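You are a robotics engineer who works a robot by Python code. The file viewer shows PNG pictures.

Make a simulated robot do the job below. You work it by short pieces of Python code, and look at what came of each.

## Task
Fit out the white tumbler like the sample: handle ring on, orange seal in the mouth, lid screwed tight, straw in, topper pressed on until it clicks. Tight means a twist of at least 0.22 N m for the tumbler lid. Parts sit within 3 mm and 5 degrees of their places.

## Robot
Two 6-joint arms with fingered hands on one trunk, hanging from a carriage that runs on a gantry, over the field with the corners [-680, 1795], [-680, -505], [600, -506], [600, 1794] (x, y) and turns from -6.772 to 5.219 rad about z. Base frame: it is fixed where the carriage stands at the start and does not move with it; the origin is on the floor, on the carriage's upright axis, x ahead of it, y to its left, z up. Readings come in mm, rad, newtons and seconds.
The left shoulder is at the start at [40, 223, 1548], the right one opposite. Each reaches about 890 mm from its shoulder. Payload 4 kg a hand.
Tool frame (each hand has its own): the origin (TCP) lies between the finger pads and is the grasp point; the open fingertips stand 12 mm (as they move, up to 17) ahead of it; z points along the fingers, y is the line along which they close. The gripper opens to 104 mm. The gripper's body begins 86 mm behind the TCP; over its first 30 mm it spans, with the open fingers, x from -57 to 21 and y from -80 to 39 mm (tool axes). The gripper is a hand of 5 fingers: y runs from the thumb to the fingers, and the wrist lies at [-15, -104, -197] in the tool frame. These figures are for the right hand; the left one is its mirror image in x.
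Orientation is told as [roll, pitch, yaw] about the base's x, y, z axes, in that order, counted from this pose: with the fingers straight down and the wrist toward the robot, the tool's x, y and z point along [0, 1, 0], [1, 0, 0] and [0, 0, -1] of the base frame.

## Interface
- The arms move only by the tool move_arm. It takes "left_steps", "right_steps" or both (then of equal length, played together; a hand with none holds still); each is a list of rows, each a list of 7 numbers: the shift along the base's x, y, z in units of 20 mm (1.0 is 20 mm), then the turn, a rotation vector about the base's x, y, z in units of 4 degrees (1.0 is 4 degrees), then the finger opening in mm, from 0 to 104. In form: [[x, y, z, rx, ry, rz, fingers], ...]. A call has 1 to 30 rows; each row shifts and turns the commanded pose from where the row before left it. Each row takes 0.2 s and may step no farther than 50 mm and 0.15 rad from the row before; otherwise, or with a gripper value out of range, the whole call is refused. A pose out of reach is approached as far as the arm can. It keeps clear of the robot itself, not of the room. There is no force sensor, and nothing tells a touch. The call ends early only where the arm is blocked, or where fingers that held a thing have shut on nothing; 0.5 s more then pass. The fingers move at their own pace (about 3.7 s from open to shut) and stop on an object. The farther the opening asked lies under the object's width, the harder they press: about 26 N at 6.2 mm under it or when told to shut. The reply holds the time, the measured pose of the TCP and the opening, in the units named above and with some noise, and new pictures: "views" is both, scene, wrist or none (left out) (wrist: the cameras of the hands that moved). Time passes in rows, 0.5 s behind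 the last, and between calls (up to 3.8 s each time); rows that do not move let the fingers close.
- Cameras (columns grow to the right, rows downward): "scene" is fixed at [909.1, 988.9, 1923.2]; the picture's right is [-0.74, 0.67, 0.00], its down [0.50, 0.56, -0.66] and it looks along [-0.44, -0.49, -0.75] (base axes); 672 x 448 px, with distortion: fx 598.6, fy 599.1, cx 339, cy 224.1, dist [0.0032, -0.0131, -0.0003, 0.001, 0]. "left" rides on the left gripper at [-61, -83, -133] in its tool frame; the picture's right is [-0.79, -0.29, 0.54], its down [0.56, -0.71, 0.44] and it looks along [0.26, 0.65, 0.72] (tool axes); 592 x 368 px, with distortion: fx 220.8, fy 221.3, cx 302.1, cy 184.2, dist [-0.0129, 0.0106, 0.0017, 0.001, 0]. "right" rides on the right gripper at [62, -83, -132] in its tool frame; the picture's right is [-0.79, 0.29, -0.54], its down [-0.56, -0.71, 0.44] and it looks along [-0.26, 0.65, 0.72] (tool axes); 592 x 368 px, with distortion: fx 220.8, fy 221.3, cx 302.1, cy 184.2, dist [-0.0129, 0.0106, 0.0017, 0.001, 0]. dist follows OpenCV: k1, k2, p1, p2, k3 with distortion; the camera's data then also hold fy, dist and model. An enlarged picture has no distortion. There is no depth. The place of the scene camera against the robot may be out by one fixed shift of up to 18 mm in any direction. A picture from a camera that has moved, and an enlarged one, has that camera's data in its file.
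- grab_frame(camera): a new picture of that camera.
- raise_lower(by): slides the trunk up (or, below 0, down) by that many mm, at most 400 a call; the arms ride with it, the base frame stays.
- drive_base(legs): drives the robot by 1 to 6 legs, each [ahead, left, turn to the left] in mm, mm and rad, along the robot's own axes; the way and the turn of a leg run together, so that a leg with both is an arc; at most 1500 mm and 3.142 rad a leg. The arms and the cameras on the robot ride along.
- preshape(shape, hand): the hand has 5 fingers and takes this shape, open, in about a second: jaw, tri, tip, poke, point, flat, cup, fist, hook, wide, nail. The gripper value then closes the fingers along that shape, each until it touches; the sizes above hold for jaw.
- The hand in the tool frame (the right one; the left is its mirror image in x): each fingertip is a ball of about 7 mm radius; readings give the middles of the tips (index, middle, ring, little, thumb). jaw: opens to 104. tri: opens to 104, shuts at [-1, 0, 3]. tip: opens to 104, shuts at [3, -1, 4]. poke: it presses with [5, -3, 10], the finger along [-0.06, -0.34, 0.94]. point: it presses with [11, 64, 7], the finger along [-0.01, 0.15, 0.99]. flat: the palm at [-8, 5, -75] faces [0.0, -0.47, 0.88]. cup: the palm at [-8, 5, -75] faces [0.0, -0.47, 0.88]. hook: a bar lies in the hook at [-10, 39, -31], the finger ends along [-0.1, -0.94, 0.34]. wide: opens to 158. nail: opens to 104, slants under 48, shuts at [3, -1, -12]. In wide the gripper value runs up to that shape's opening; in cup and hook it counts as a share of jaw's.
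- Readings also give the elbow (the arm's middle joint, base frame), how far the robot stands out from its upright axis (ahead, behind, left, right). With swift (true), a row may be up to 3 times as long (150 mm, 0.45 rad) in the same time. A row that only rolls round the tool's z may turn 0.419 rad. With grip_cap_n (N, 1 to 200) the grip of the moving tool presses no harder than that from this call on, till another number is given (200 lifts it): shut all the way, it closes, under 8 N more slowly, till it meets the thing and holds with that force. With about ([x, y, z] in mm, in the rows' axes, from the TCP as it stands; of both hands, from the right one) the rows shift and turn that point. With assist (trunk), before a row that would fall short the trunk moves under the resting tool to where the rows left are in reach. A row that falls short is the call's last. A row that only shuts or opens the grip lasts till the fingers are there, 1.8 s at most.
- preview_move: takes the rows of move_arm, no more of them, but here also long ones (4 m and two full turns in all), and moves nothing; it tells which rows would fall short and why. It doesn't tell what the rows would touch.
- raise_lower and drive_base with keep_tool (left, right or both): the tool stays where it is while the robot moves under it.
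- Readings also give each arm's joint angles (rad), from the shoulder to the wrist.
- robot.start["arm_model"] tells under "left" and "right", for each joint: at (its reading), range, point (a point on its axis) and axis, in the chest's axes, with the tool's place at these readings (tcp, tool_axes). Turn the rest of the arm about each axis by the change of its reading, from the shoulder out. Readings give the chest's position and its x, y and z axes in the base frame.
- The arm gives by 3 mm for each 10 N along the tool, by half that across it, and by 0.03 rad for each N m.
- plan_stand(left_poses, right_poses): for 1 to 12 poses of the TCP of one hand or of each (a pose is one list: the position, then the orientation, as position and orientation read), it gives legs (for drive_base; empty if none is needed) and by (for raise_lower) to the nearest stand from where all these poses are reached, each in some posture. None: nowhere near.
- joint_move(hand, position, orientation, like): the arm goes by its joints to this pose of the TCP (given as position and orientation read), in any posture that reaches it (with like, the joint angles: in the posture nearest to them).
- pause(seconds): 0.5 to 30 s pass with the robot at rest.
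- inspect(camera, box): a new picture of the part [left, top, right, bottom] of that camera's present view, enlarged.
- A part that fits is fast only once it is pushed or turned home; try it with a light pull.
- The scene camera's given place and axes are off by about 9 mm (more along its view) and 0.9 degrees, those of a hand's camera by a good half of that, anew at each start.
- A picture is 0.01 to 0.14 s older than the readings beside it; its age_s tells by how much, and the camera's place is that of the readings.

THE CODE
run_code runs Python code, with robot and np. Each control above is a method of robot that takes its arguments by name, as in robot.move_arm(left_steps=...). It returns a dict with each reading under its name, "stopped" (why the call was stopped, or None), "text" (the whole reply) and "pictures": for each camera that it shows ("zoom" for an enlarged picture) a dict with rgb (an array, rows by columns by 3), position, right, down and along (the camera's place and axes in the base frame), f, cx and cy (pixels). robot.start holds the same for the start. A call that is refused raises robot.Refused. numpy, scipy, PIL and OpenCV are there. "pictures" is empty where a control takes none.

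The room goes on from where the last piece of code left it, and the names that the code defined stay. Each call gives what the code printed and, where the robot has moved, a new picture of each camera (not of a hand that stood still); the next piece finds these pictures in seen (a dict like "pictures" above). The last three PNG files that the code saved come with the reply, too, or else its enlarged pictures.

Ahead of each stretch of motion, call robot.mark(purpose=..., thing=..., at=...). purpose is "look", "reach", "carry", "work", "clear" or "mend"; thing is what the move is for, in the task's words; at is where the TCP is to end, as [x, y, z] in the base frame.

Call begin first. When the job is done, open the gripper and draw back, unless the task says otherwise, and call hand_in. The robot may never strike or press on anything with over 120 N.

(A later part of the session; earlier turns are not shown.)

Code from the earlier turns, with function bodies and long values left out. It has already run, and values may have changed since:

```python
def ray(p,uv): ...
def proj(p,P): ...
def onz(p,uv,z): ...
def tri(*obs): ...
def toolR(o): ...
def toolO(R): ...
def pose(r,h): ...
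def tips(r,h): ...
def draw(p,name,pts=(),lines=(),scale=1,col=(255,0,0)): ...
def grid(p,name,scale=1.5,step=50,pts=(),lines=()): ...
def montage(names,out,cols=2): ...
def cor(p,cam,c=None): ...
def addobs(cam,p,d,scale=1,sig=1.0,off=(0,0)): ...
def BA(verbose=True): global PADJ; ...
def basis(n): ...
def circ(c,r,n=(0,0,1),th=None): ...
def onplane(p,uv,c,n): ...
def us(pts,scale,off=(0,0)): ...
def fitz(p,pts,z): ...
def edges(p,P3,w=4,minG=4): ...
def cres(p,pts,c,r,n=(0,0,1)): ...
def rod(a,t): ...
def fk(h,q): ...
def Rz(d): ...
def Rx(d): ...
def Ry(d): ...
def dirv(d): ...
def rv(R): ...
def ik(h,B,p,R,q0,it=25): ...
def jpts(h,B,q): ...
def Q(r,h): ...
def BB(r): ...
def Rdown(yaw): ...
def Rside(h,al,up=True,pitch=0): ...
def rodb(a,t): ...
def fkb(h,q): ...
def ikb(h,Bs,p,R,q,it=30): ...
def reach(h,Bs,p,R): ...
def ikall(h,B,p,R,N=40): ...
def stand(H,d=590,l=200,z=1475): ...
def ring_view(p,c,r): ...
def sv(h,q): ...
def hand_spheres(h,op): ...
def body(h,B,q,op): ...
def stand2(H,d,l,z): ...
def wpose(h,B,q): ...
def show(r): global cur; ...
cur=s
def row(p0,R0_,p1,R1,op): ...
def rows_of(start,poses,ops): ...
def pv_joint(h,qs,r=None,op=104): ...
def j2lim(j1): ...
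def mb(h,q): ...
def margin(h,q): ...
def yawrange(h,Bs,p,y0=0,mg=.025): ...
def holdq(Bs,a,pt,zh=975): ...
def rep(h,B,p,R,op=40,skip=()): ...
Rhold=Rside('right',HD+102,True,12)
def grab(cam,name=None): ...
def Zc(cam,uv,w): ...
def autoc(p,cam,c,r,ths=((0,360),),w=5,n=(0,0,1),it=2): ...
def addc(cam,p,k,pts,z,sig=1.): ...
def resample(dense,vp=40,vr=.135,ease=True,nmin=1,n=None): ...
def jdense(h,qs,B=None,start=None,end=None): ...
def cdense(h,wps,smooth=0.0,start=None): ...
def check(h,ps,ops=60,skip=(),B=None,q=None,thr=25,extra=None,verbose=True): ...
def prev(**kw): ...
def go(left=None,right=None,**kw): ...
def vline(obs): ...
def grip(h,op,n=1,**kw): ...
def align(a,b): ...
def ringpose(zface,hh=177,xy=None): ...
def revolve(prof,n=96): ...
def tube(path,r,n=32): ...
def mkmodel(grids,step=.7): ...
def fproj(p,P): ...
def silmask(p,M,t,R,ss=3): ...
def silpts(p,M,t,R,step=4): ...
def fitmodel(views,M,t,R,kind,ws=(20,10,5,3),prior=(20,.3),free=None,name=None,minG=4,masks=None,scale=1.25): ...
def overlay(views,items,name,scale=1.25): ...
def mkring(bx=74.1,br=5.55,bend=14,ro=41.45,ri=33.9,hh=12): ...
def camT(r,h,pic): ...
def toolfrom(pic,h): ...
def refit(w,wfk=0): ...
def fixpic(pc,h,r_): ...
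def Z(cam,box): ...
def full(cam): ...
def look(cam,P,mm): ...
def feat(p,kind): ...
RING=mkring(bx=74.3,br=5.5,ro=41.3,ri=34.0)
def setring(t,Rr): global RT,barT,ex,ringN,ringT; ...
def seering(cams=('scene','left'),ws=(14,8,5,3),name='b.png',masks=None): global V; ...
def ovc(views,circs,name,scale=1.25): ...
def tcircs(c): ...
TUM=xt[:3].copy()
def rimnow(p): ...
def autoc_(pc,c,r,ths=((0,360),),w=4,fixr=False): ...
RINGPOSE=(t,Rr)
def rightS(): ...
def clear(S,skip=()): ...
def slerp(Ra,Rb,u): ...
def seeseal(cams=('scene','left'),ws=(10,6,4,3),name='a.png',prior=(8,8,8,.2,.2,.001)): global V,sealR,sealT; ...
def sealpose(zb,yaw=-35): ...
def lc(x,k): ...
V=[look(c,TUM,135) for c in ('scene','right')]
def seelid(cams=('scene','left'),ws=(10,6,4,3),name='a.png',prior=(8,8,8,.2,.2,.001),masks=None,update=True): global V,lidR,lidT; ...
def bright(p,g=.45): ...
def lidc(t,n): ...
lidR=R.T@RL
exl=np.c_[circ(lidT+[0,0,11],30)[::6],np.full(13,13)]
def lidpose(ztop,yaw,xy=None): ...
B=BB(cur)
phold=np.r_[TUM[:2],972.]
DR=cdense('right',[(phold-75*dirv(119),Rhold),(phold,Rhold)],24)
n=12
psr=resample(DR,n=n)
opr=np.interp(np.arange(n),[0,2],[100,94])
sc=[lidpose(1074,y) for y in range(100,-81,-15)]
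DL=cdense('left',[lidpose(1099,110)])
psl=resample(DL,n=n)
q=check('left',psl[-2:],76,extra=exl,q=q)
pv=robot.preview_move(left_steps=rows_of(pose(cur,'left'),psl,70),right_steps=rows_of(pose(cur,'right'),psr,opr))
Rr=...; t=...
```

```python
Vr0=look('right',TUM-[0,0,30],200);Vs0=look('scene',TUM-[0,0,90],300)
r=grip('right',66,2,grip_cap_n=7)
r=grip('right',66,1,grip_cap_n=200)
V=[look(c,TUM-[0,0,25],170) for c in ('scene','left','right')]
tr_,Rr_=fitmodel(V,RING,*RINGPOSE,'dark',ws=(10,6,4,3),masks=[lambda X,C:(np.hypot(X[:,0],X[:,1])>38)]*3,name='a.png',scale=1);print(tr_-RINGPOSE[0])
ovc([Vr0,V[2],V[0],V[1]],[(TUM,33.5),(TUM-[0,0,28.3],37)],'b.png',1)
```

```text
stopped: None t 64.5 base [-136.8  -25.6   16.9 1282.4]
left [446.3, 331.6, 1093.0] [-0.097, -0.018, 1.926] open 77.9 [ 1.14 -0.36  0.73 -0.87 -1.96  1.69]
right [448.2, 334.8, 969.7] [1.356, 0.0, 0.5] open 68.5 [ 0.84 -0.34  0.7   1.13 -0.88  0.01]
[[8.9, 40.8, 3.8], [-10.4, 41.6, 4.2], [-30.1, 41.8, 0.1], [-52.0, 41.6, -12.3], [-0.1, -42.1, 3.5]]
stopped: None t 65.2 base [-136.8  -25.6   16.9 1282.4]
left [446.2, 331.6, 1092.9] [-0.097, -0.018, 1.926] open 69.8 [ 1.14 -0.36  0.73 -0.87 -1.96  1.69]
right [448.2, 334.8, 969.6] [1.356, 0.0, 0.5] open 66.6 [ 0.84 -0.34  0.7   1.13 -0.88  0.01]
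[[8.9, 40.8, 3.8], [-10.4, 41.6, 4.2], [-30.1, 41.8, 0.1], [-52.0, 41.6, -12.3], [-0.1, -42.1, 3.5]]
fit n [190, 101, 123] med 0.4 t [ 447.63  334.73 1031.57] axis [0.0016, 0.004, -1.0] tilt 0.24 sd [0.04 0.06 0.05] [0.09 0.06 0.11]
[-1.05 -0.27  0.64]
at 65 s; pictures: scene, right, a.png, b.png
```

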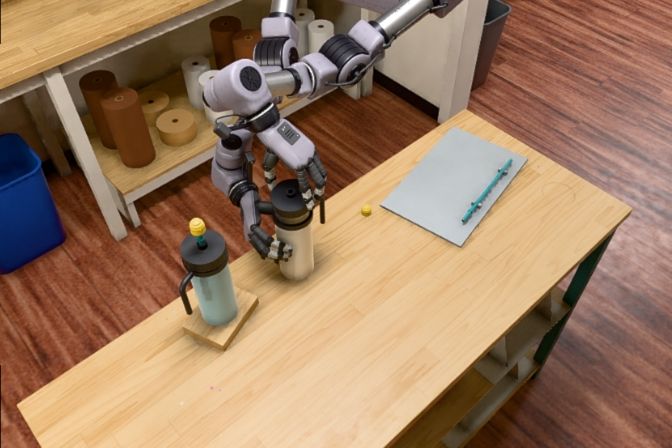

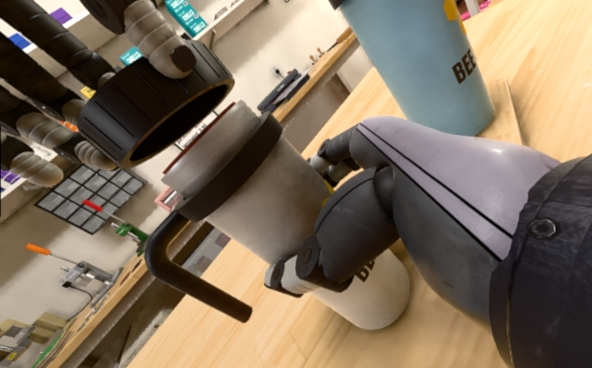

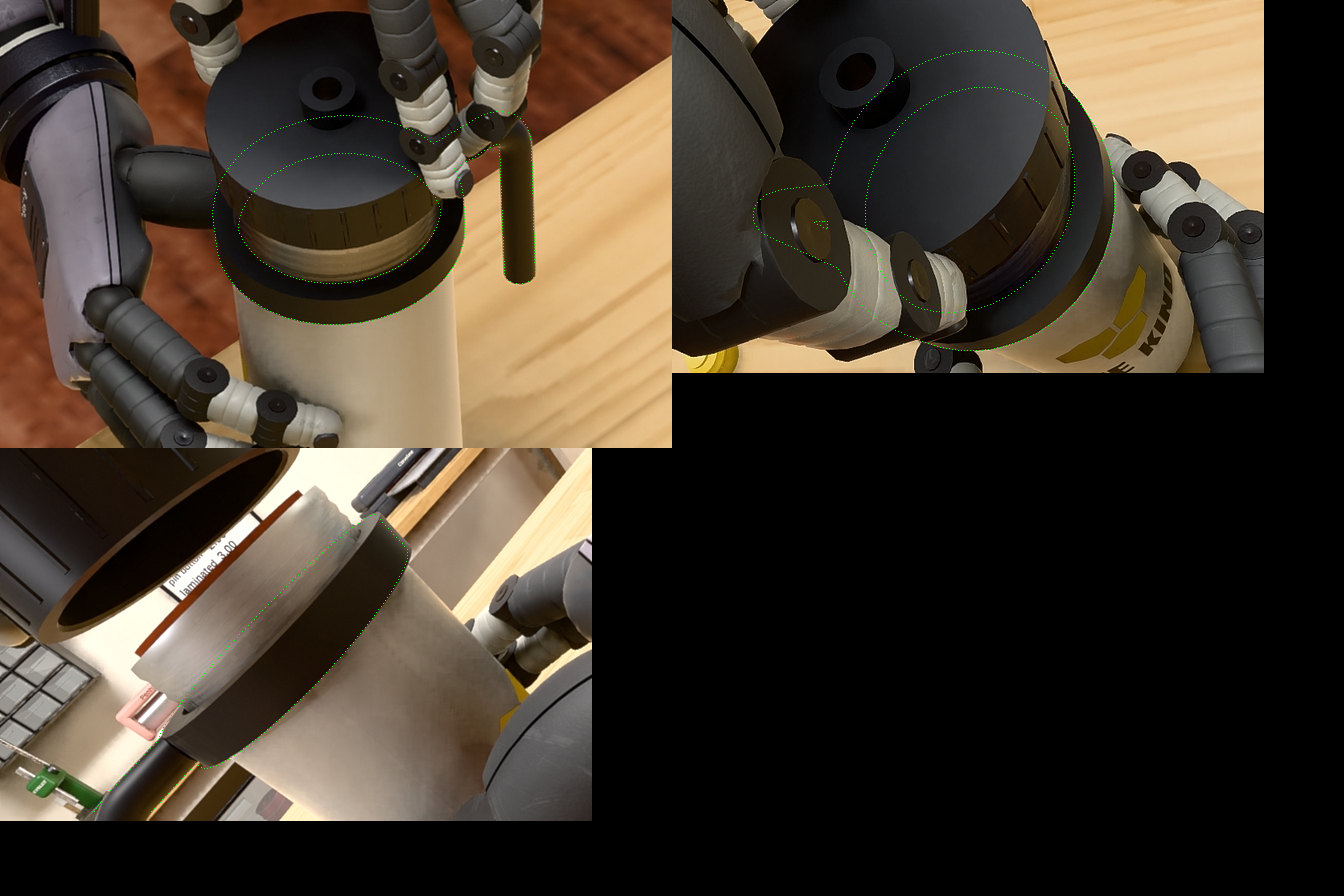

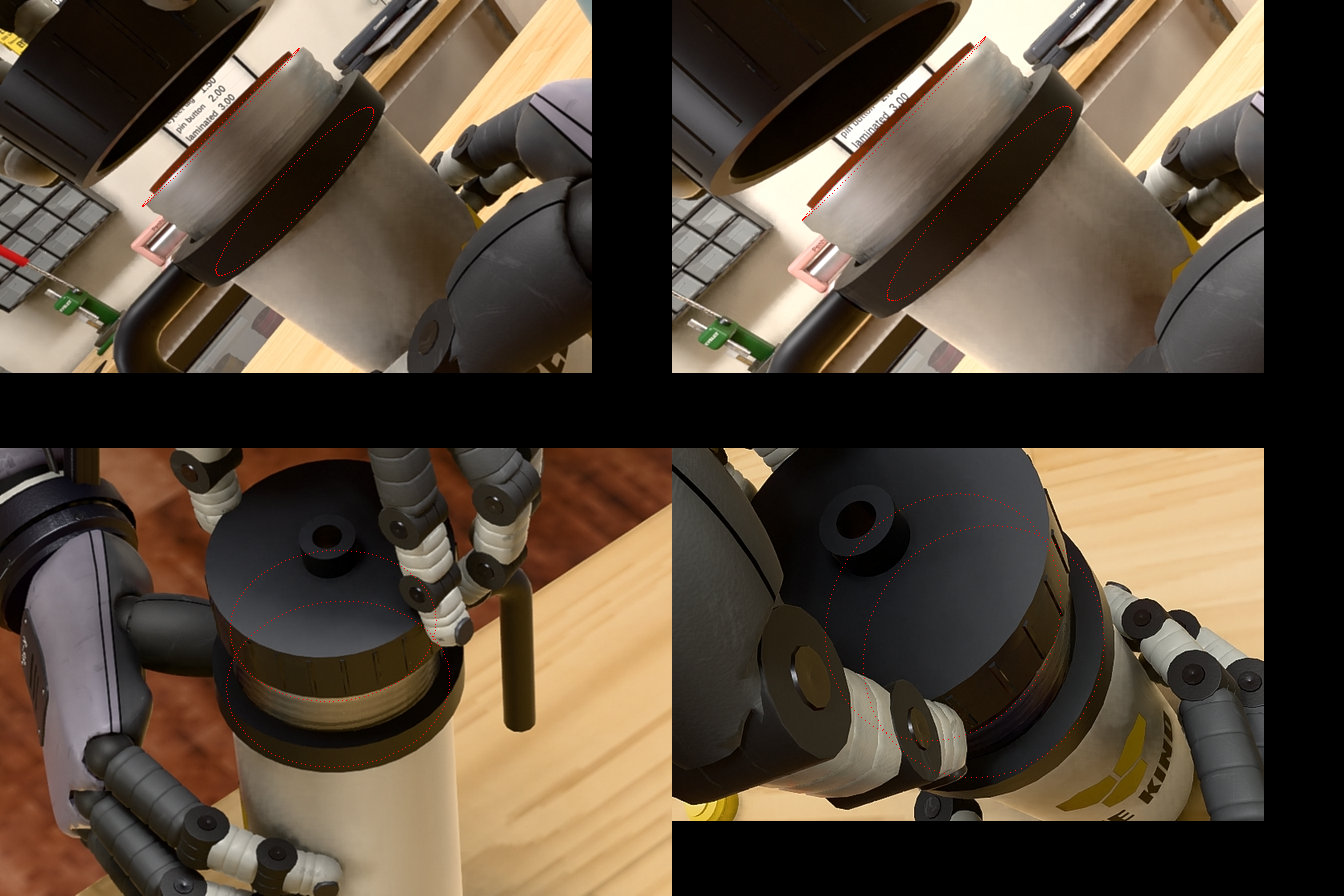

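```python
lidR=Ry(8)@lidR;print(np.degrees(lidR[:,2]))
t,Rr=seelid(('scene','left','right'),ws=(25,16,10,6,4,3));print(cur['left_fingertips'])
ovc([bright(v) for v in V],lidc(t,Rr[:,2])+[(t-21.6*Rr[:,2],35.5,Rr[:,2])],'b.png',1)
```

```text
[-12.25   0.35 -55.97]
fit n [138, 114, 143] med 0.45 t [ 449.91  338.24 1094.22] axis [0.0896, 0.0494, 0.9947] tilt 5.87 sd [0.05 0.06 0.04] [0.06 0.12 0.06]
in tool [-5.88  4.96 -0.66] change [-0.2  -1.85  1.62] axis [-11.29   1.89] rel tumbler [ 0.71  2.79 34.56]
[[-10.0, 50.2, 5.1], [10.0, 46.3, 4.5], [30.7, 43.0, -0.5], [51.6, 42.8, -12.3], [0.6, -38.9, 2.9]]
at 65 s; pictures: a.png, b.png
```

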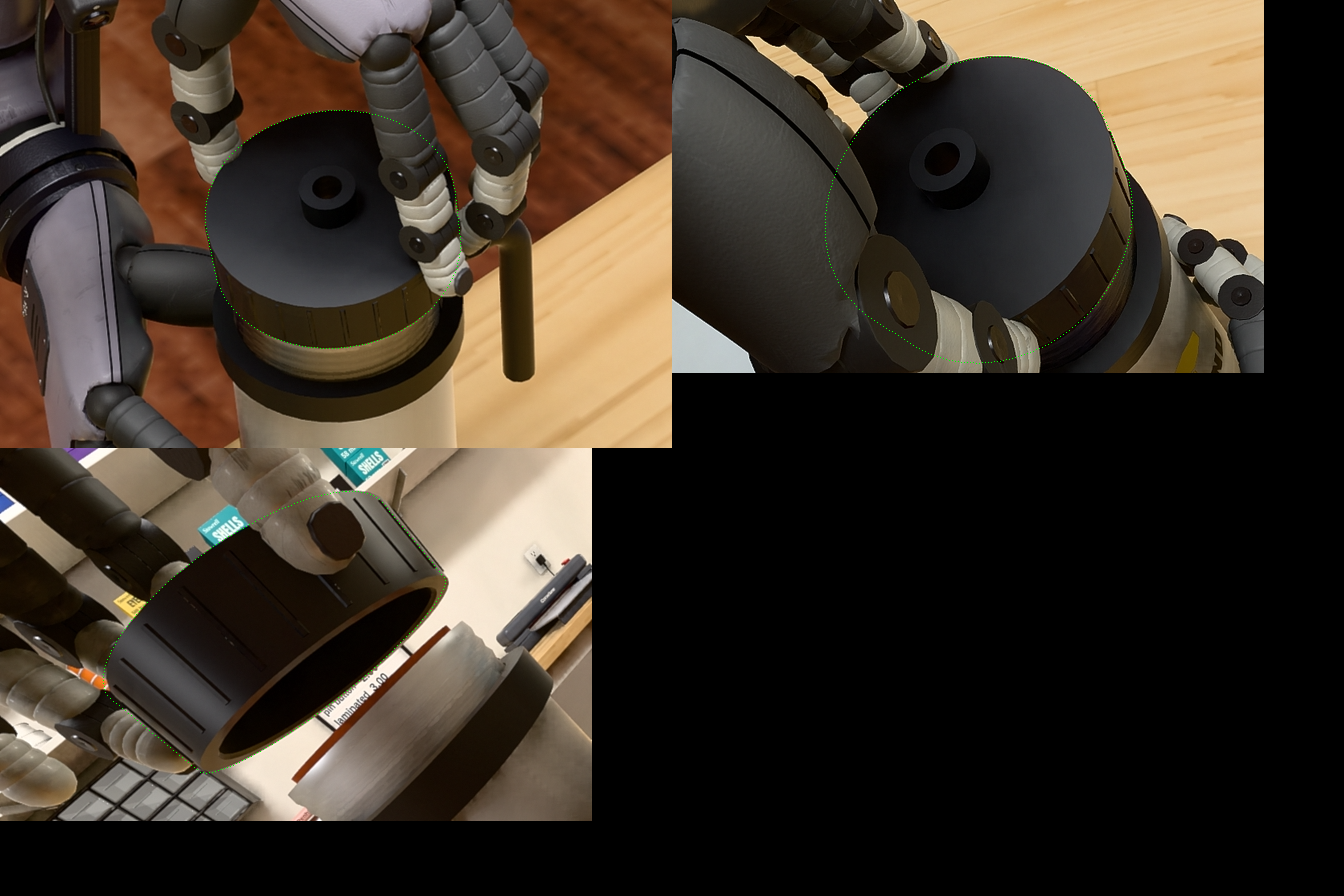

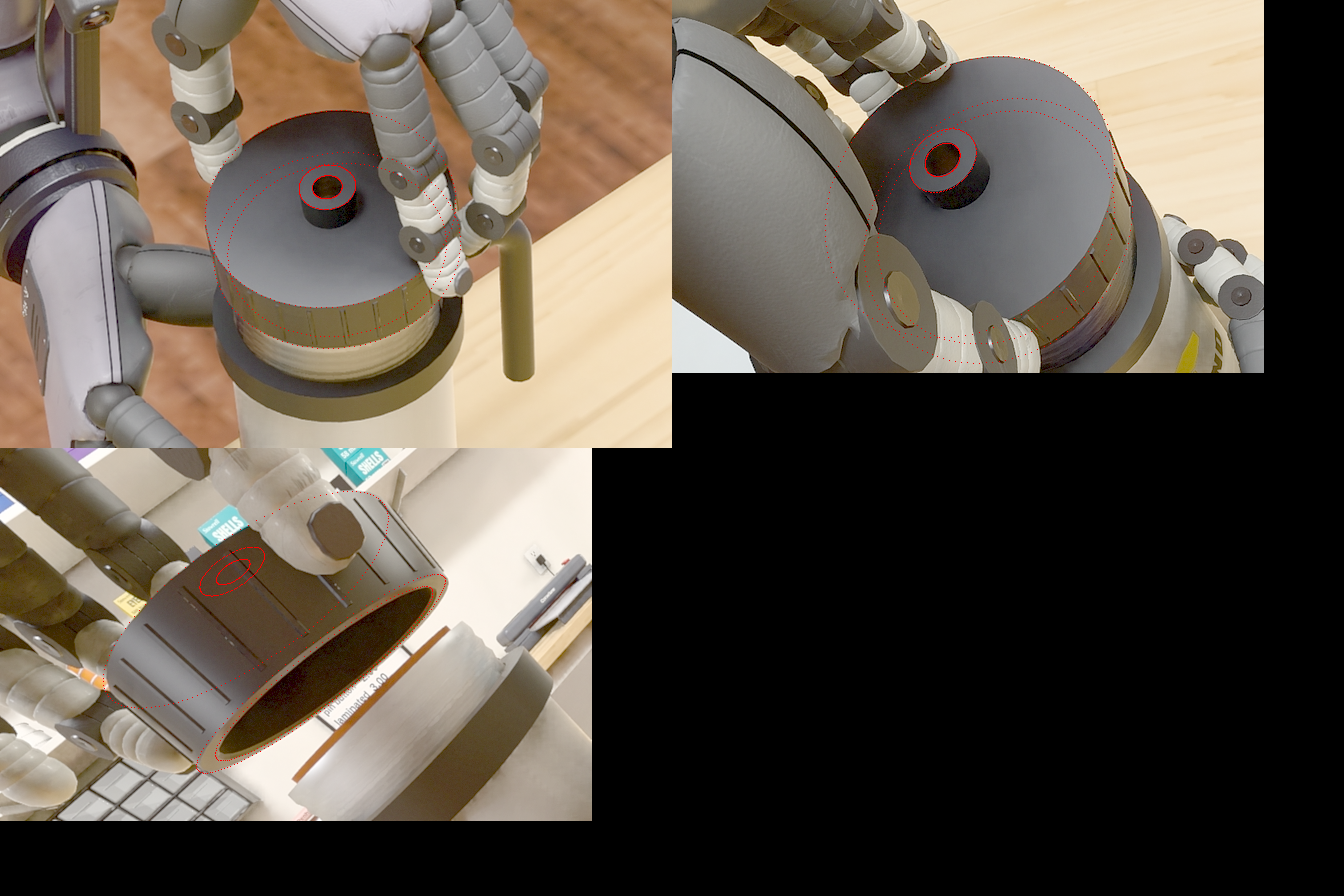

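```python
def sidefit(p,c,r,zs,w=6):
    """lateral offset (mm) of an upright cylinder from its two outline edges"""
    d=(c-p['position'])[:2];L=np.linalg.norm(d);d/=L;n=np.array([-d[1],d[0]]);out=[]
    for sg in (1,-1):
        e=c[:2]-d*r*r/L+sg*n*r*np.sqrt(1-r*r/L/L);pts=edges(p,np.array([np.r_[e,z] for z in zs]),w)
        o=[]
        for q in pts:
            O,v=ray(p,q);v=v[:2]/np.linalg.norm(v[:2]);o.append(-(c[:2]-O[:2])@[-v[1],v[0]])
        out.append(np.median(o))
    return n,np.mean(out),(out[0]-out[1])/2
Vr1=look('right',TUM-[0,0,30],200);Vs1=look('scene',TUM-[0,0,90],300)
for nm,p in (('s0',Vs0),('s1',Vs1)): print(nm,sidefit(p,TUM,37,np.linspace(990,1012,20),4))
for nm,p in (('r0',Vr0),('r1',Vr1)): print(nm,sidefit(p,TUM,37,np.linspace(1000,1024,20)),sidefit(p,TUM,33.5,np.linspace(1050,1058,12)))
q=check('left',[lidpose(1087,108),lidpose(1075,108)]+[lidpose(1073,y) for y in range(95,-70,-16)],76,skip=('tum',),thr=12)
```

```text
s0 (array([ 0.81, -0.58]), np.float64(0.49276666254231216), np.float64(36.72460546297944))
s1 (array([ 0.81, -0.58]), np.float64(0.05513003360630009), np.float64(36.726860529377944))
r0 (array([-0.99,  0.12]), np.float64(-0.9989997457607558), np.float64(37.16573100391331)) (array([-0.99,  0.12]), np.float64(-1.016636116087387), np.float64(33.80298201327078))
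r1 (array([-0.99,  0.13]), np.float64(-0.06080056932103872), np.float64(37.363170420566085)) (array([-0.99,  0.13]), np.float64(-0.025576958409381234), np.float64(33.899846070318326))
0 [ 445.  329. 1085.] [ 1.02 -0.39  0.91 -0.96 -1.88  1.64] e0.000 dq0.18 sv0.31 m0.01 {}
1 [ 445.  329. 1073.] [ 1.   -0.39  0.91 -0.96 -1.87  1.66] e0.000 dq0.02 sv0.31 m0.01 {}
2 [ 444.  330. 1071.] [ 0.91 -0.4   1.09 -0.96 -1.77  1.4 ] e0.000 dq0.26 sv0.37 m-0.01 {}
3 [ 443.  332. 1071.] [ 0.83 -0.39  1.27 -0.87 -1.66  1.09] e0.000 dq0.31 sv0.42 m-0.02 {}
4 [ 442.  334. 1071.] [ 0.79 -0.36  1.41 -0.71 -1.61  0.8 ] e0.000 dq0.29 sv0.47 m0.01 {}
5 [ 442.  336. 1071.] [ 0.77 -0.3   1.51 -0.48 -1.61  0.54] e0.000 dq0.26 sv0.50 m0.06 {}
6 [ 442.  338. 1071.] [ 0.78 -0.22  1.57 -0.22 -1.64  0.31] e0.000 dq0.26 sv0.49 m0.15 {}
7 [ 443.  340. 1071.] [ 0.8  -0.12  1.57  0.05 -1.68  0.12] e0.000 dq0.27 sv0.49 m0.25 {}
8 [ 444.  341. 1071.] [ 0.85 -0.04  1.51  0.31 -1.72 -0.08] e0.000 dq0.26 sv0.47 m0.29 {}
9 [ 446.  342. 1071.] [ 0.92  0.03  1.38  0.53 -1.76 -0.29] e0.000 dq0.22 sv0.40 m0.25 {}
10 [ 448.  343. 1071.] [ 1.02  0.06  1.19  0.69 -1.81 -0.54] e0.000 dq0.25 sv0.32 m0.20 {}
11 [ 450.  343. 1071.] [ 1.17  0.06  0.89  0.76 -1.86 -0.84] e0.000 dq0.30 sv0.20 m0.15 {}
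12 [ 452.  342. 1071.] [ 1.68  0.04 -0.18  0.66 -1.61 -1.42] e0.030 dq1.07 sv-0.17 m-0.21 {}
at 65 s; pictures: 222_zoom.png, 223_zoom.png
```

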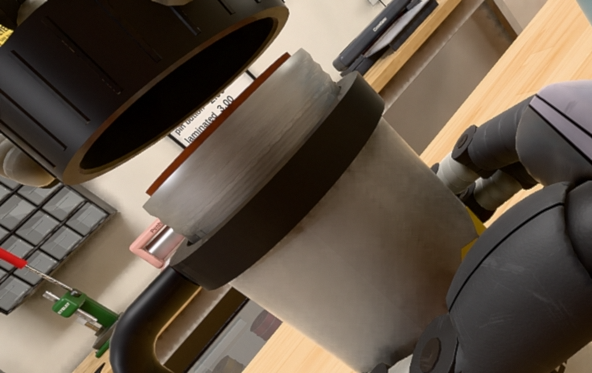

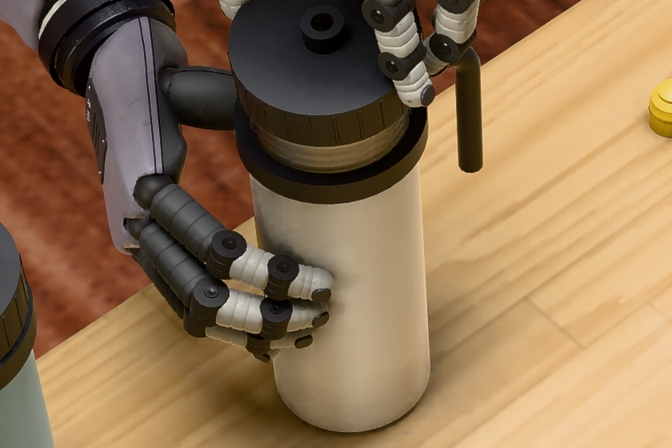

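```python
TUM[:2]=[448.7,335.1]
robot.mark(purpose='carry',thing='lid',at=lidpose(1073,110)[0].tolist())
ps=resample(cdense('left',[lidpose(1089,110),lidpose(1084.5,110)]),4,.05)
r=go(left=(ps,70));print(r['left_fingertips']);t,Rr=seelid(('scene','left','right'),ws=(8,6,4,3))
```

```text
stopped: None t 66.8 base [-136.7  -25.6   16.9 1282.4]
left [444.7, 328.8, 1082.1] [-0.197, -0.027, 1.921] open 75.4 [ 1.03 -0.39  0.88 -0.96 -1.9   1.69]
right [448.3, 334.7, 969.7] [1.356, 0.0, 0.5] open 67.5 [ 0.84 -0.34  0.7   1.13 -0.88  0.01]
 err left [-0.4   0.24 -0.43] [-0.35 -0.04 -0.12]
[[-9.4, 50.7, 4.8], [10.6, 47.2, 3.7], [30.7, 43.0, -0.5], [51.6, 42.8, -12.3], [-1.6, -39.2, 3.5]]
fit n [129, 102, 121] med 0.43 t [ 448.21  336.08 1085.56] axis [-0.0613, -0.0499, 0.9969] tilt 4.53 sd [0.05 0.06 0.04] [0.07 0.1  0.06]
in tool [-6.33  5.72 -2.11] change [-0.44  0.76 -1.45] axis [-6.99  0.06] rel tumbler [-0.49  0.98 25.9 ]
at 67 s; pictures: scene, left, a.png
```

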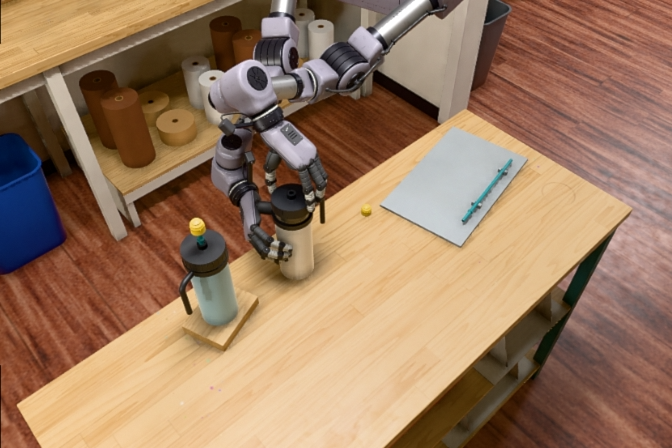

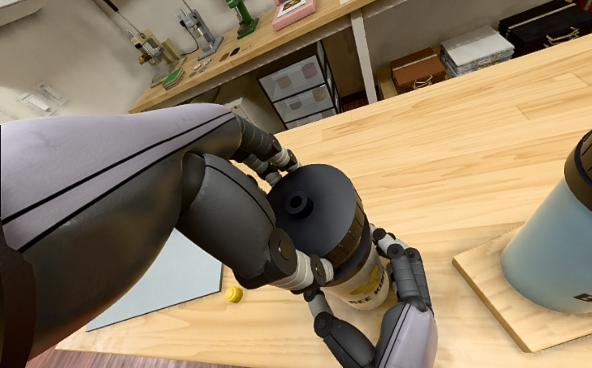

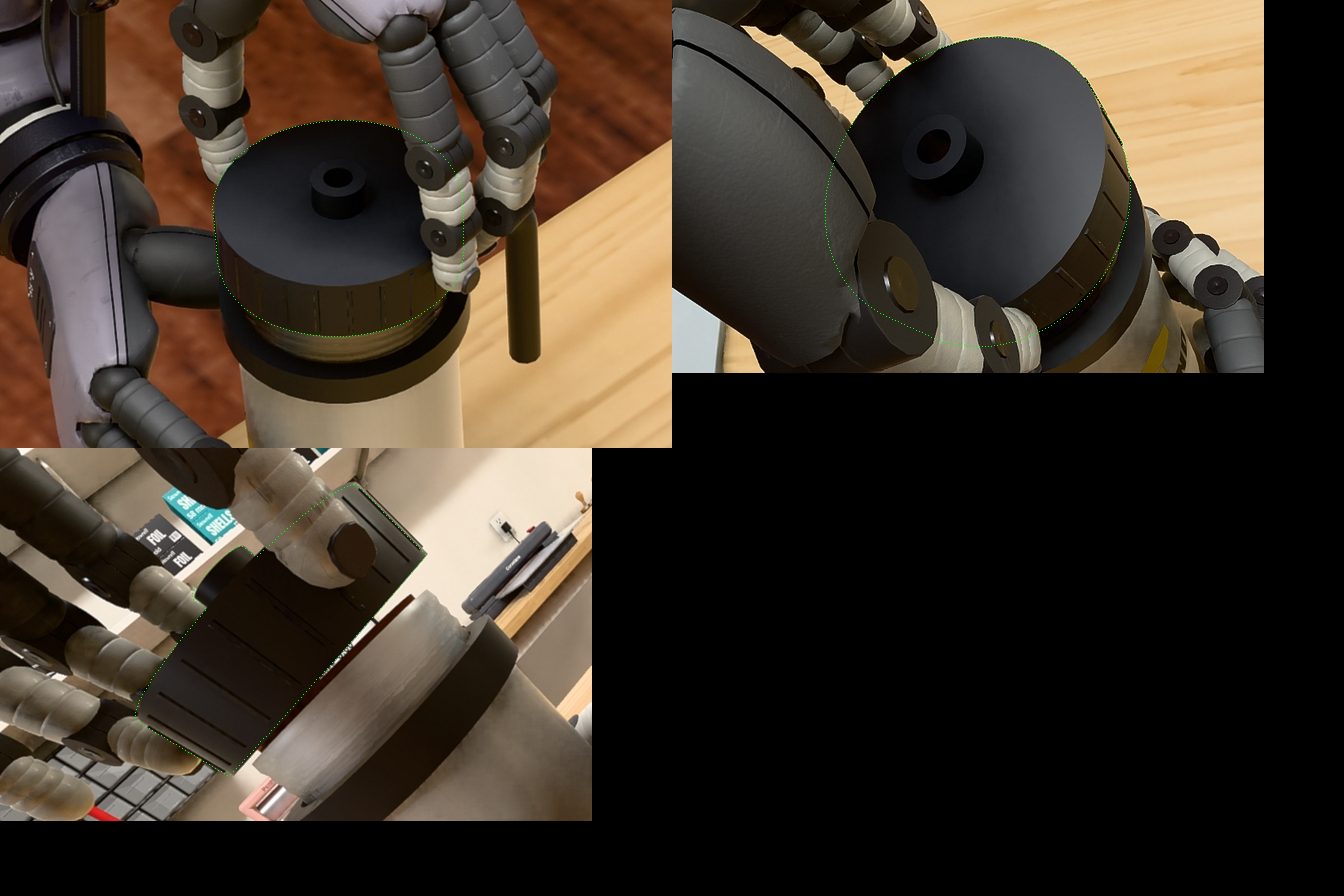

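```python
ps=resample(cdense('left',[lidpose(1084,110)]),3,.04,ease=False)+[lidpose(z,110) for z in (1082,1080,1078,1076)]
r=go(left=(ps,70));print(r['left_fingertips']);t,Rr=seelid(('scene','left','right'),ws=(10,6,4,3))
```

```text
stopped: None t 68.5 base [-136.7  -25.6   16.9 1282.4]
left [445.1, 327.6, 1074.0] [-0.126, -0.01, 1.918] open 70.0 [ 1.08 -0.38  0.79 -0.89 -1.93  1.7 ]
right [448.2, 334.7, 969.6] [1.356, 0.0, 0.503] open 67.4 [ 0.84 -0.34  0.7   1.13 -0.88  0.01]
 err left [ 0.1  -0.07  0.87] [ 0.56 -0.03 -0.11]
[[-9.4, 50.7, 4.8], [9.8, 48.4, 4.2], [30.7, 43.0, -0.5], [51.6, 42.8, -12.3], [-0.2, -37.1, 2.7]]
fit n [72, 93, 114] med 0.41 t [ 448.81  335.19 1076.94] axis [0.0175, -0.0098, 0.9998] tilt 1.15 sd [0.07 0.09 0.06] [0.11 0.13 0.06]
in tool [-6.38  5.9  -2.1 ] change [-0.06  0.18  0.01] axis [-7.95 -0.3 ] rel tumbler [ 0.11  0.09 17.28]
at 68 s; pictures: scene, left, a.png
```

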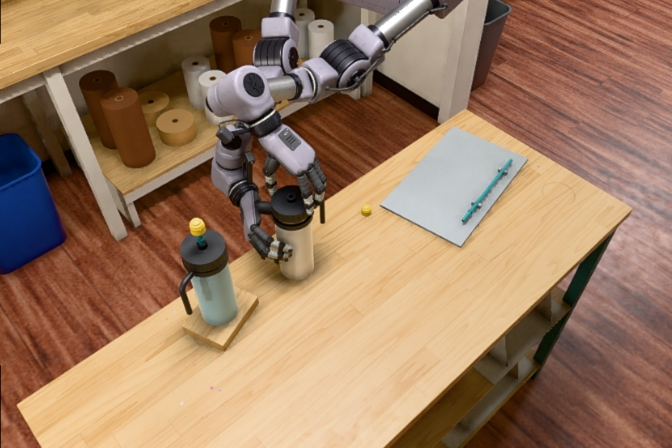

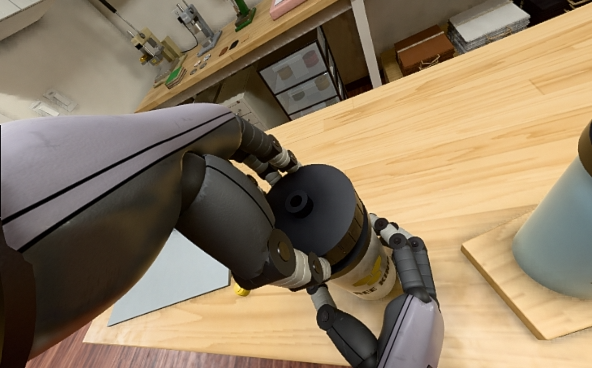

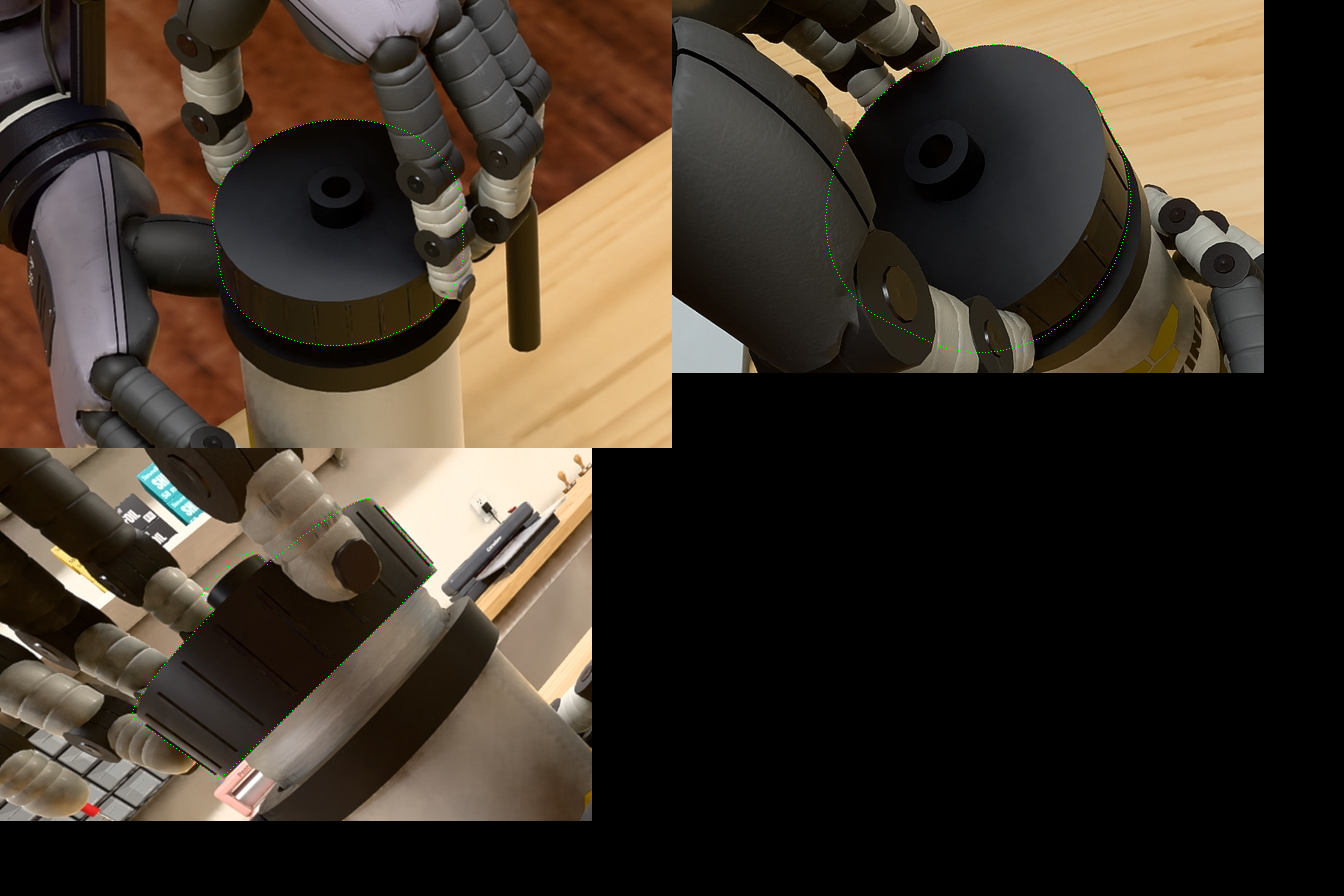

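```python
p,R=pose(cur,'left')
r=go(left=([(p-[0,0,d],R) for d in (2,4,5.5)],70));print(r['left_fingertips']);t,Rr=seelid(('scene','left','right'),ws=(10,6,4,3))
```

```text
stopped: None t 69.5 base [-136.5  -25.5   16.9 1282.4]
left [445.7, 327.2, 1070.9] [-0.132, -0.018, 1.921] open 70.0 [ 1.07 -0.38  0.79 -0.9  -1.92  1.7 ]
right [448.9, 334.3, 969.7] [1.356, 0.0, 0.503] open 70.2 [ 0.84 -0.33  0.7   1.13 -0.88  0.01]
 err left [ 0.6 -0.4  2.4] [ 0.55 -0.17  0.17]
[[-10.2, 50.0, 4.7], [10.3, 47.2, 3.7], [30.7, 43.0, -0.5], [51.6, 42.8, -12.3], [0.7, -37.4, 2.9]]
fit n [78, 80, 126] med 0.39 t [ 449.39  334.02 1073.37] axis [0.0055, 0.0024, 1.0] tilt 0.35 sd [0.06 0.08 0.05] [0.09 0.09 0.06]
in tool [-6.07  5.19 -1.6 ] change [ 0.31 -0.71  0.5 ] axis [-7.88  1.05] rel tumbler [ 0.69 -1.08 13.72]
at 70 s; pictures: scene, a.png
```

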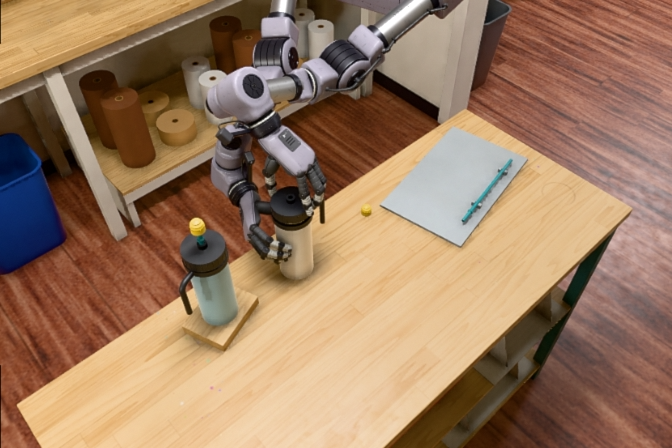

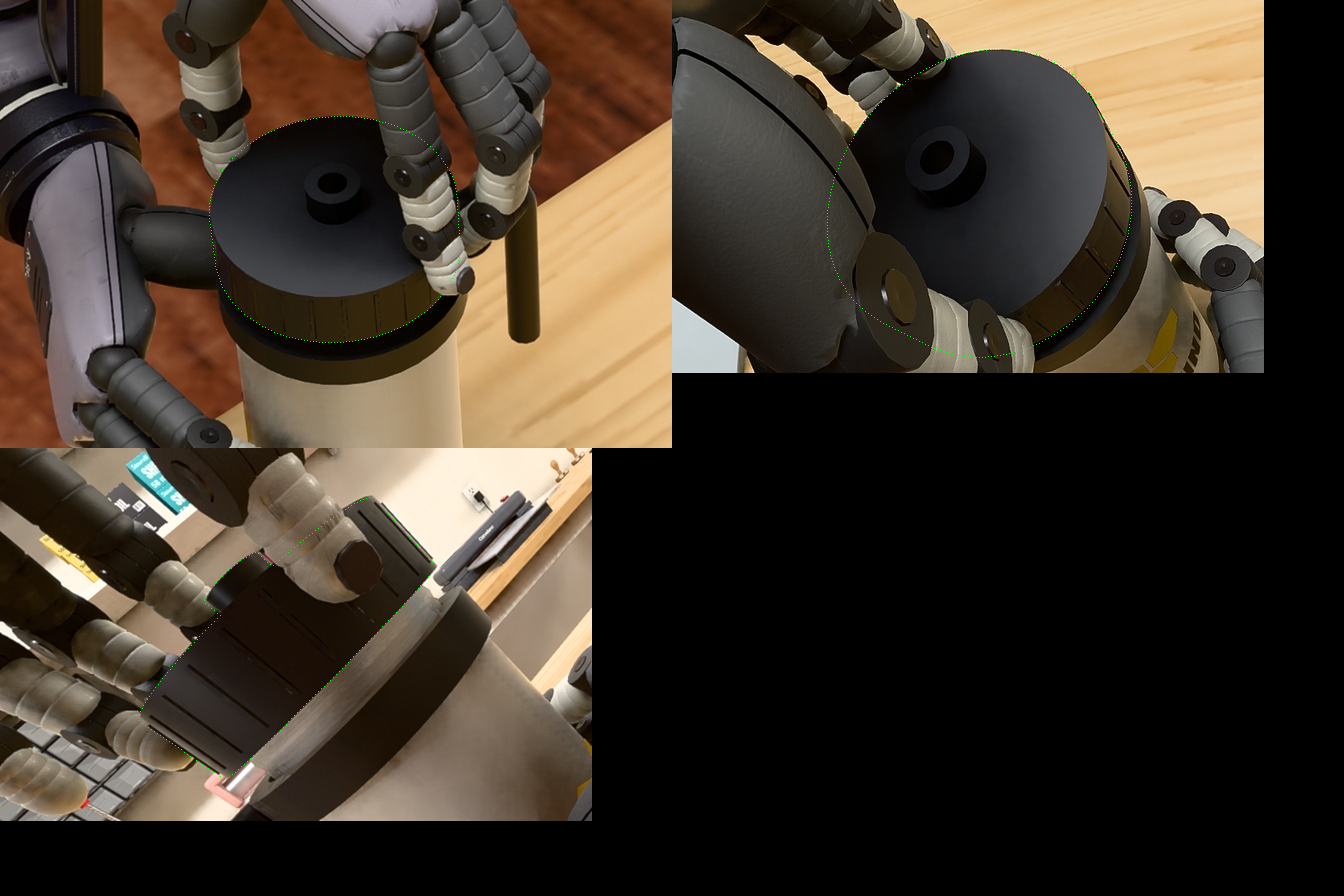

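```python
def turn(deg,dz,step=8,axis=None,start=None):
    p,R=start or pose(cur,'left');c=np.r_[TUM[:2] if axis is None else axis,0];n=int(np.ceil(abs(deg)/step))
    w=np.ones(n+1);w[0]=w[-1]=.5
    return [(c+Rz(deg*u)@(p-c)+[0,0,dz*u],Rz(deg*u)@R) for u in np.cumsum(w)/w.sum()]
def inreach(h,ps,ops):
    tx=robot.preview_move(**{h+'_steps':rows_of(pose(cur,h),ps,ops)})['text'];print(tx.split('\n')[0][:200]);return 'every row' in tx
ps=turn(-170,-1.6,axis=[449.2,334.4]);check('left',ps[::3]+ps[-1:],76,skip=('tum',),thr=15)
if inreach('left',ps,70):
    robot.mark(purpose='work',thing='lid',at=ps[-1][0].tolist())
    r=go(left=(ps,70));print(r['left_fingertips']);t,Rr=seelid(('scene','left','right'),ws=(10,6,4,3))
```

```text
0 [ 445.  327. 1071.] [ 1.03 -0.38  0.86 -0.92 -1.89  1.62] e0.000 dq0.09 sv0.29 m0.02 {}
1 [ 443.  330. 1071.] [ 0.89 -0.39  1.17 -0.89 -1.73  1.16] e0.000 dq0.46 sv0.39 m-0.01 {}
2 [ 441.  332. 1070.] [ 0.81 -0.36  1.38 -0.7  -1.64  0.73] e0.000 dq0.42 sv0.46 m0.02 {'ring': 15}
3 [ 441.  336. 1070.] [ 0.79 -0.27  1.51 -0.38 -1.64  0.36] e0.000 dq0.37 sv0.50 m0.10 {'ring': 15}
4 [ 442.  339. 1070.] [ 0.81 -0.15  1.54 -0.01 -1.69  0.05] e0.000 dq0.37 sv0.50 m0.22 {'ring': 15, 'arm': 14}
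5 [ 445.  341. 1070.] [ 0.88 -0.04  1.46  0.35 -1.75 -0.23] e0.000 dq0.36 sv0.45 m0.26 {'ring': 14, 'arm': 14}
6 [ 448.  342. 1070.] [ 1.    0.03  1.24  0.62 -1.81 -0.57] e0.000 dq0.33 sv0.34 m0.19 {'ring': 14}
7 [ 451.  342. 1069.] [ 1.19  0.04  0.85  0.73 -1.88 -0.98] e0.000 dq0.42 sv0.19 m0.13 {'ring': 14}
8 [ 451.  342. 1069.] [ 1.24  0.04  0.75  0.73 -1.88 -1.07] e0.000 dq0.10 sv0.15 m0.13 {'ring': 14}
every row is in reach
stopped: None t 74.7 base [-136.4  -25.5   16.9 1282.3]
left [451.3, 342.0, 1068.1] [-0.128, -0.019, -1.051] open 73.3 [ 1.24  0.04  0.75  0.73 -1.88 -1.07]
right [448.7, 335.0, 969.7] [1.36, 0.001, 0.502] open 68.3 [ 0.84 -0.34  0.7   1.13 -0.88  0.01]
 err left [-0.1 -0.1 -1.2] [ 0.06 -0.23 -0.28]
[[-10.3, 50.8, 5.0], [10.0, 46.1, 4.5], [30.7, 43.0, -0.5], [51.6, 42.8, -12.3], [-0.5, -39.6, 2.6]]
fit n [22, 75, 137] med 0.64 t [ 448.57  334.45 1071.18] axis [0.0072, -0.0019, 1.0] tilt 0.43 sd [0.1  0.09 0.12] [0.2  0.09 0.06]
in tool [-6.45  5.25 -2.18] change [-0.38  0.06 -0.58] axis [-7.01  1.39] rel tumbler [-0.13 -0.65 11.53]
at 75 s; pictures: scene, left, a.png
```

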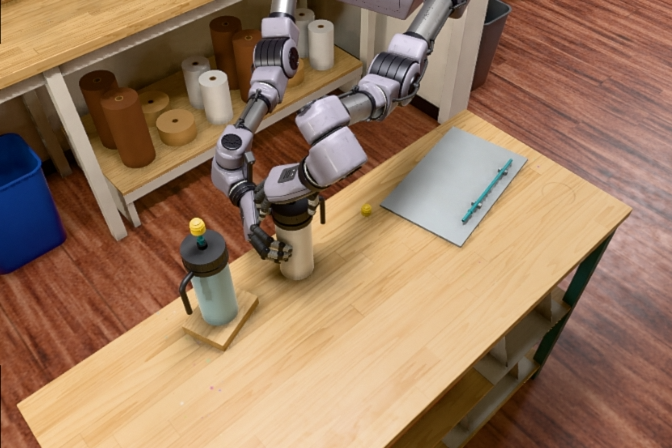

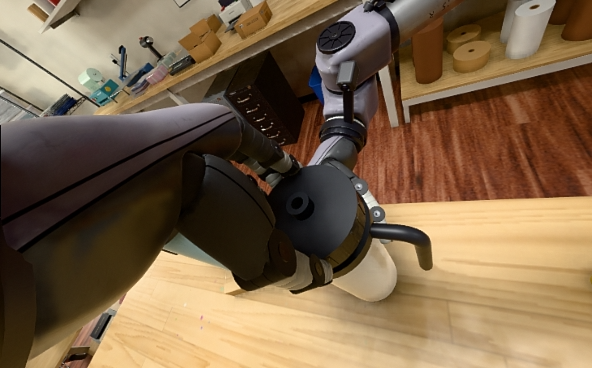

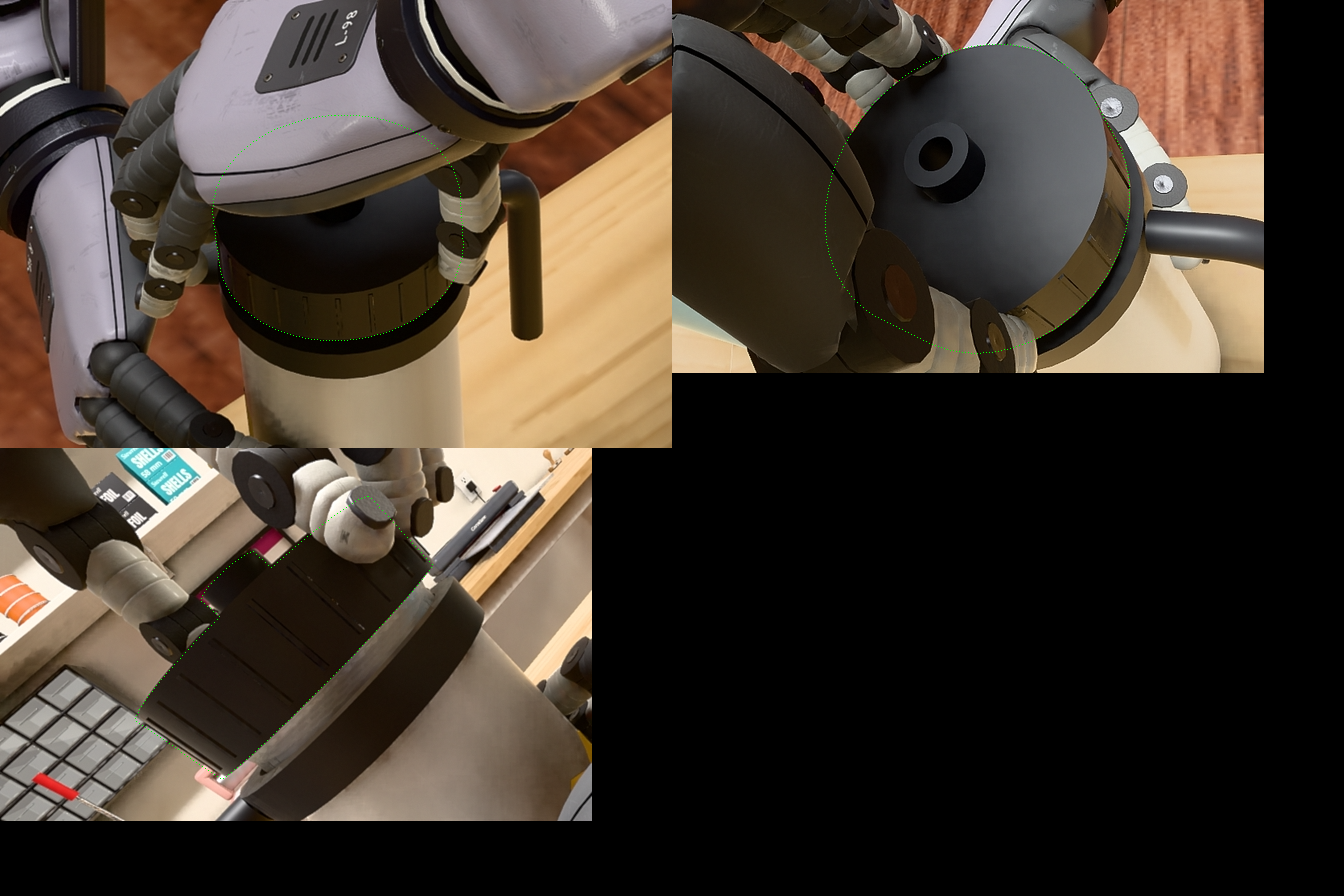

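```python
TUM[:2]=[448.8,334.7];LT=t.copy()
p,R=pose(cur,'left');pc=np.r_[TUM[:2],t[2]-4]
D=cdense('left',[(pc+[0,0,1],Rdown(-35)),(pc,Rdown(40)),(pc,Rdown(113))])
ps=resample(D,10,.145);check('left',ps[::4]+ps[-1:],96,skip=('tum',),thr=25)
if inreach('left',ps,96):
    robot.mark(purpose='reach',thing='lid',at=pc.tolist())
    rows=[[0,0,0,0,0,0,96]]+rows_of(pose(cur,'left'),ps,96)
    r=robot.move_arm(left_steps=rows);show(r);print(r['left_fingertips'])
    p,R=pose(cur,'left');lidT=R.T@(LT-p);lidR=R.T
    t,Rr=seelid(('scene','left','right'),ws=(10,6,4,3))
```

```text
0 [ 451.  341. 1068.] [ 1.17  0.04  0.9   0.72 -1.88 -0.98] e0.000 dq0.14 sv0.21 m0.12 {'ring': 16}
1 [ 449.  335. 1068.] [ 0.91 -0.06  1.4   0.36 -1.78 -0.5 ] e0.000 dq0.50 sv0.43 m0.23 {'ring': 17, 'bar': 24, 'arm': 14}
2 [ 449.  335. 1068.] [ 0.84 -0.2   1.47 -0.12 -1.67 -0.08] e0.000 dq0.48 sv0.49 m0.17 {'ring': 17, 'bar': 19, 'arm': 13}
3 [ 449.  335. 1067.] [ 0.85 -0.32  1.34 -0.57 -1.63  0.42] e0.000 dq0.50 sv0.45 m0.06 {'ring': 16}
4 [ 449.  335. 1067.] [ 0.96 -0.36  1.06 -0.84 -1.74  1.02] e0.000 dq0.60 sv0.36 m0.03 {'ring': 16}
5 [ 449.  335. 1067.] [ 1.19 -0.33  0.59 -0.79 -1.94  1.69] e0.000 dq0.67 sv0.20 m0.07 {'ring': 16}
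6 [ 449.  335. 1067.] [ 1.23 -0.33  0.5  -0.75 -1.95  1.79] e0.000 dq0.10 sv0.16 m0.06 {'ring': 16}
every row is in reach
stopped: None t 80.8 base [-136.7  -25.5   16.9 1282.4]
left [446.9, 334.4, 1065.8] [0.003, 0.013, 1.979] open 94.6 [ 1.23 -0.33  0.5  -0.73 -1.95  1.79]
right [448.4, 334.8, 969.7] [1.36, -0.001, 0.503] open 67.9 [ 0.84 -0.34  0.7   1.13 -0.88  0.01]
[[-10.7, 55.8, 4.7], [10.3, 55.5, 3.8], [31.4, 54.8, 0.1], [54.0, 51.1, -16.5], [0.2, -56.0, 2.5]]
fit n [55, 108, 121] med 0.81 t [ 448.82  332.68 1072.19] axis [-0.002, -0.0269, 0.9996] tilt 1.55 sd [0.08 0.1  0.08] [0.13 0.13 0.06]
in tool [-1.06 -2.42 -6.36] change [ 0.48 -1.74 -0.98] axis [ 0.89 -2.12] rel tumbler [ 0.02 -2.02 12.54]
at 81 s; pictures: scene, left, a.png
```

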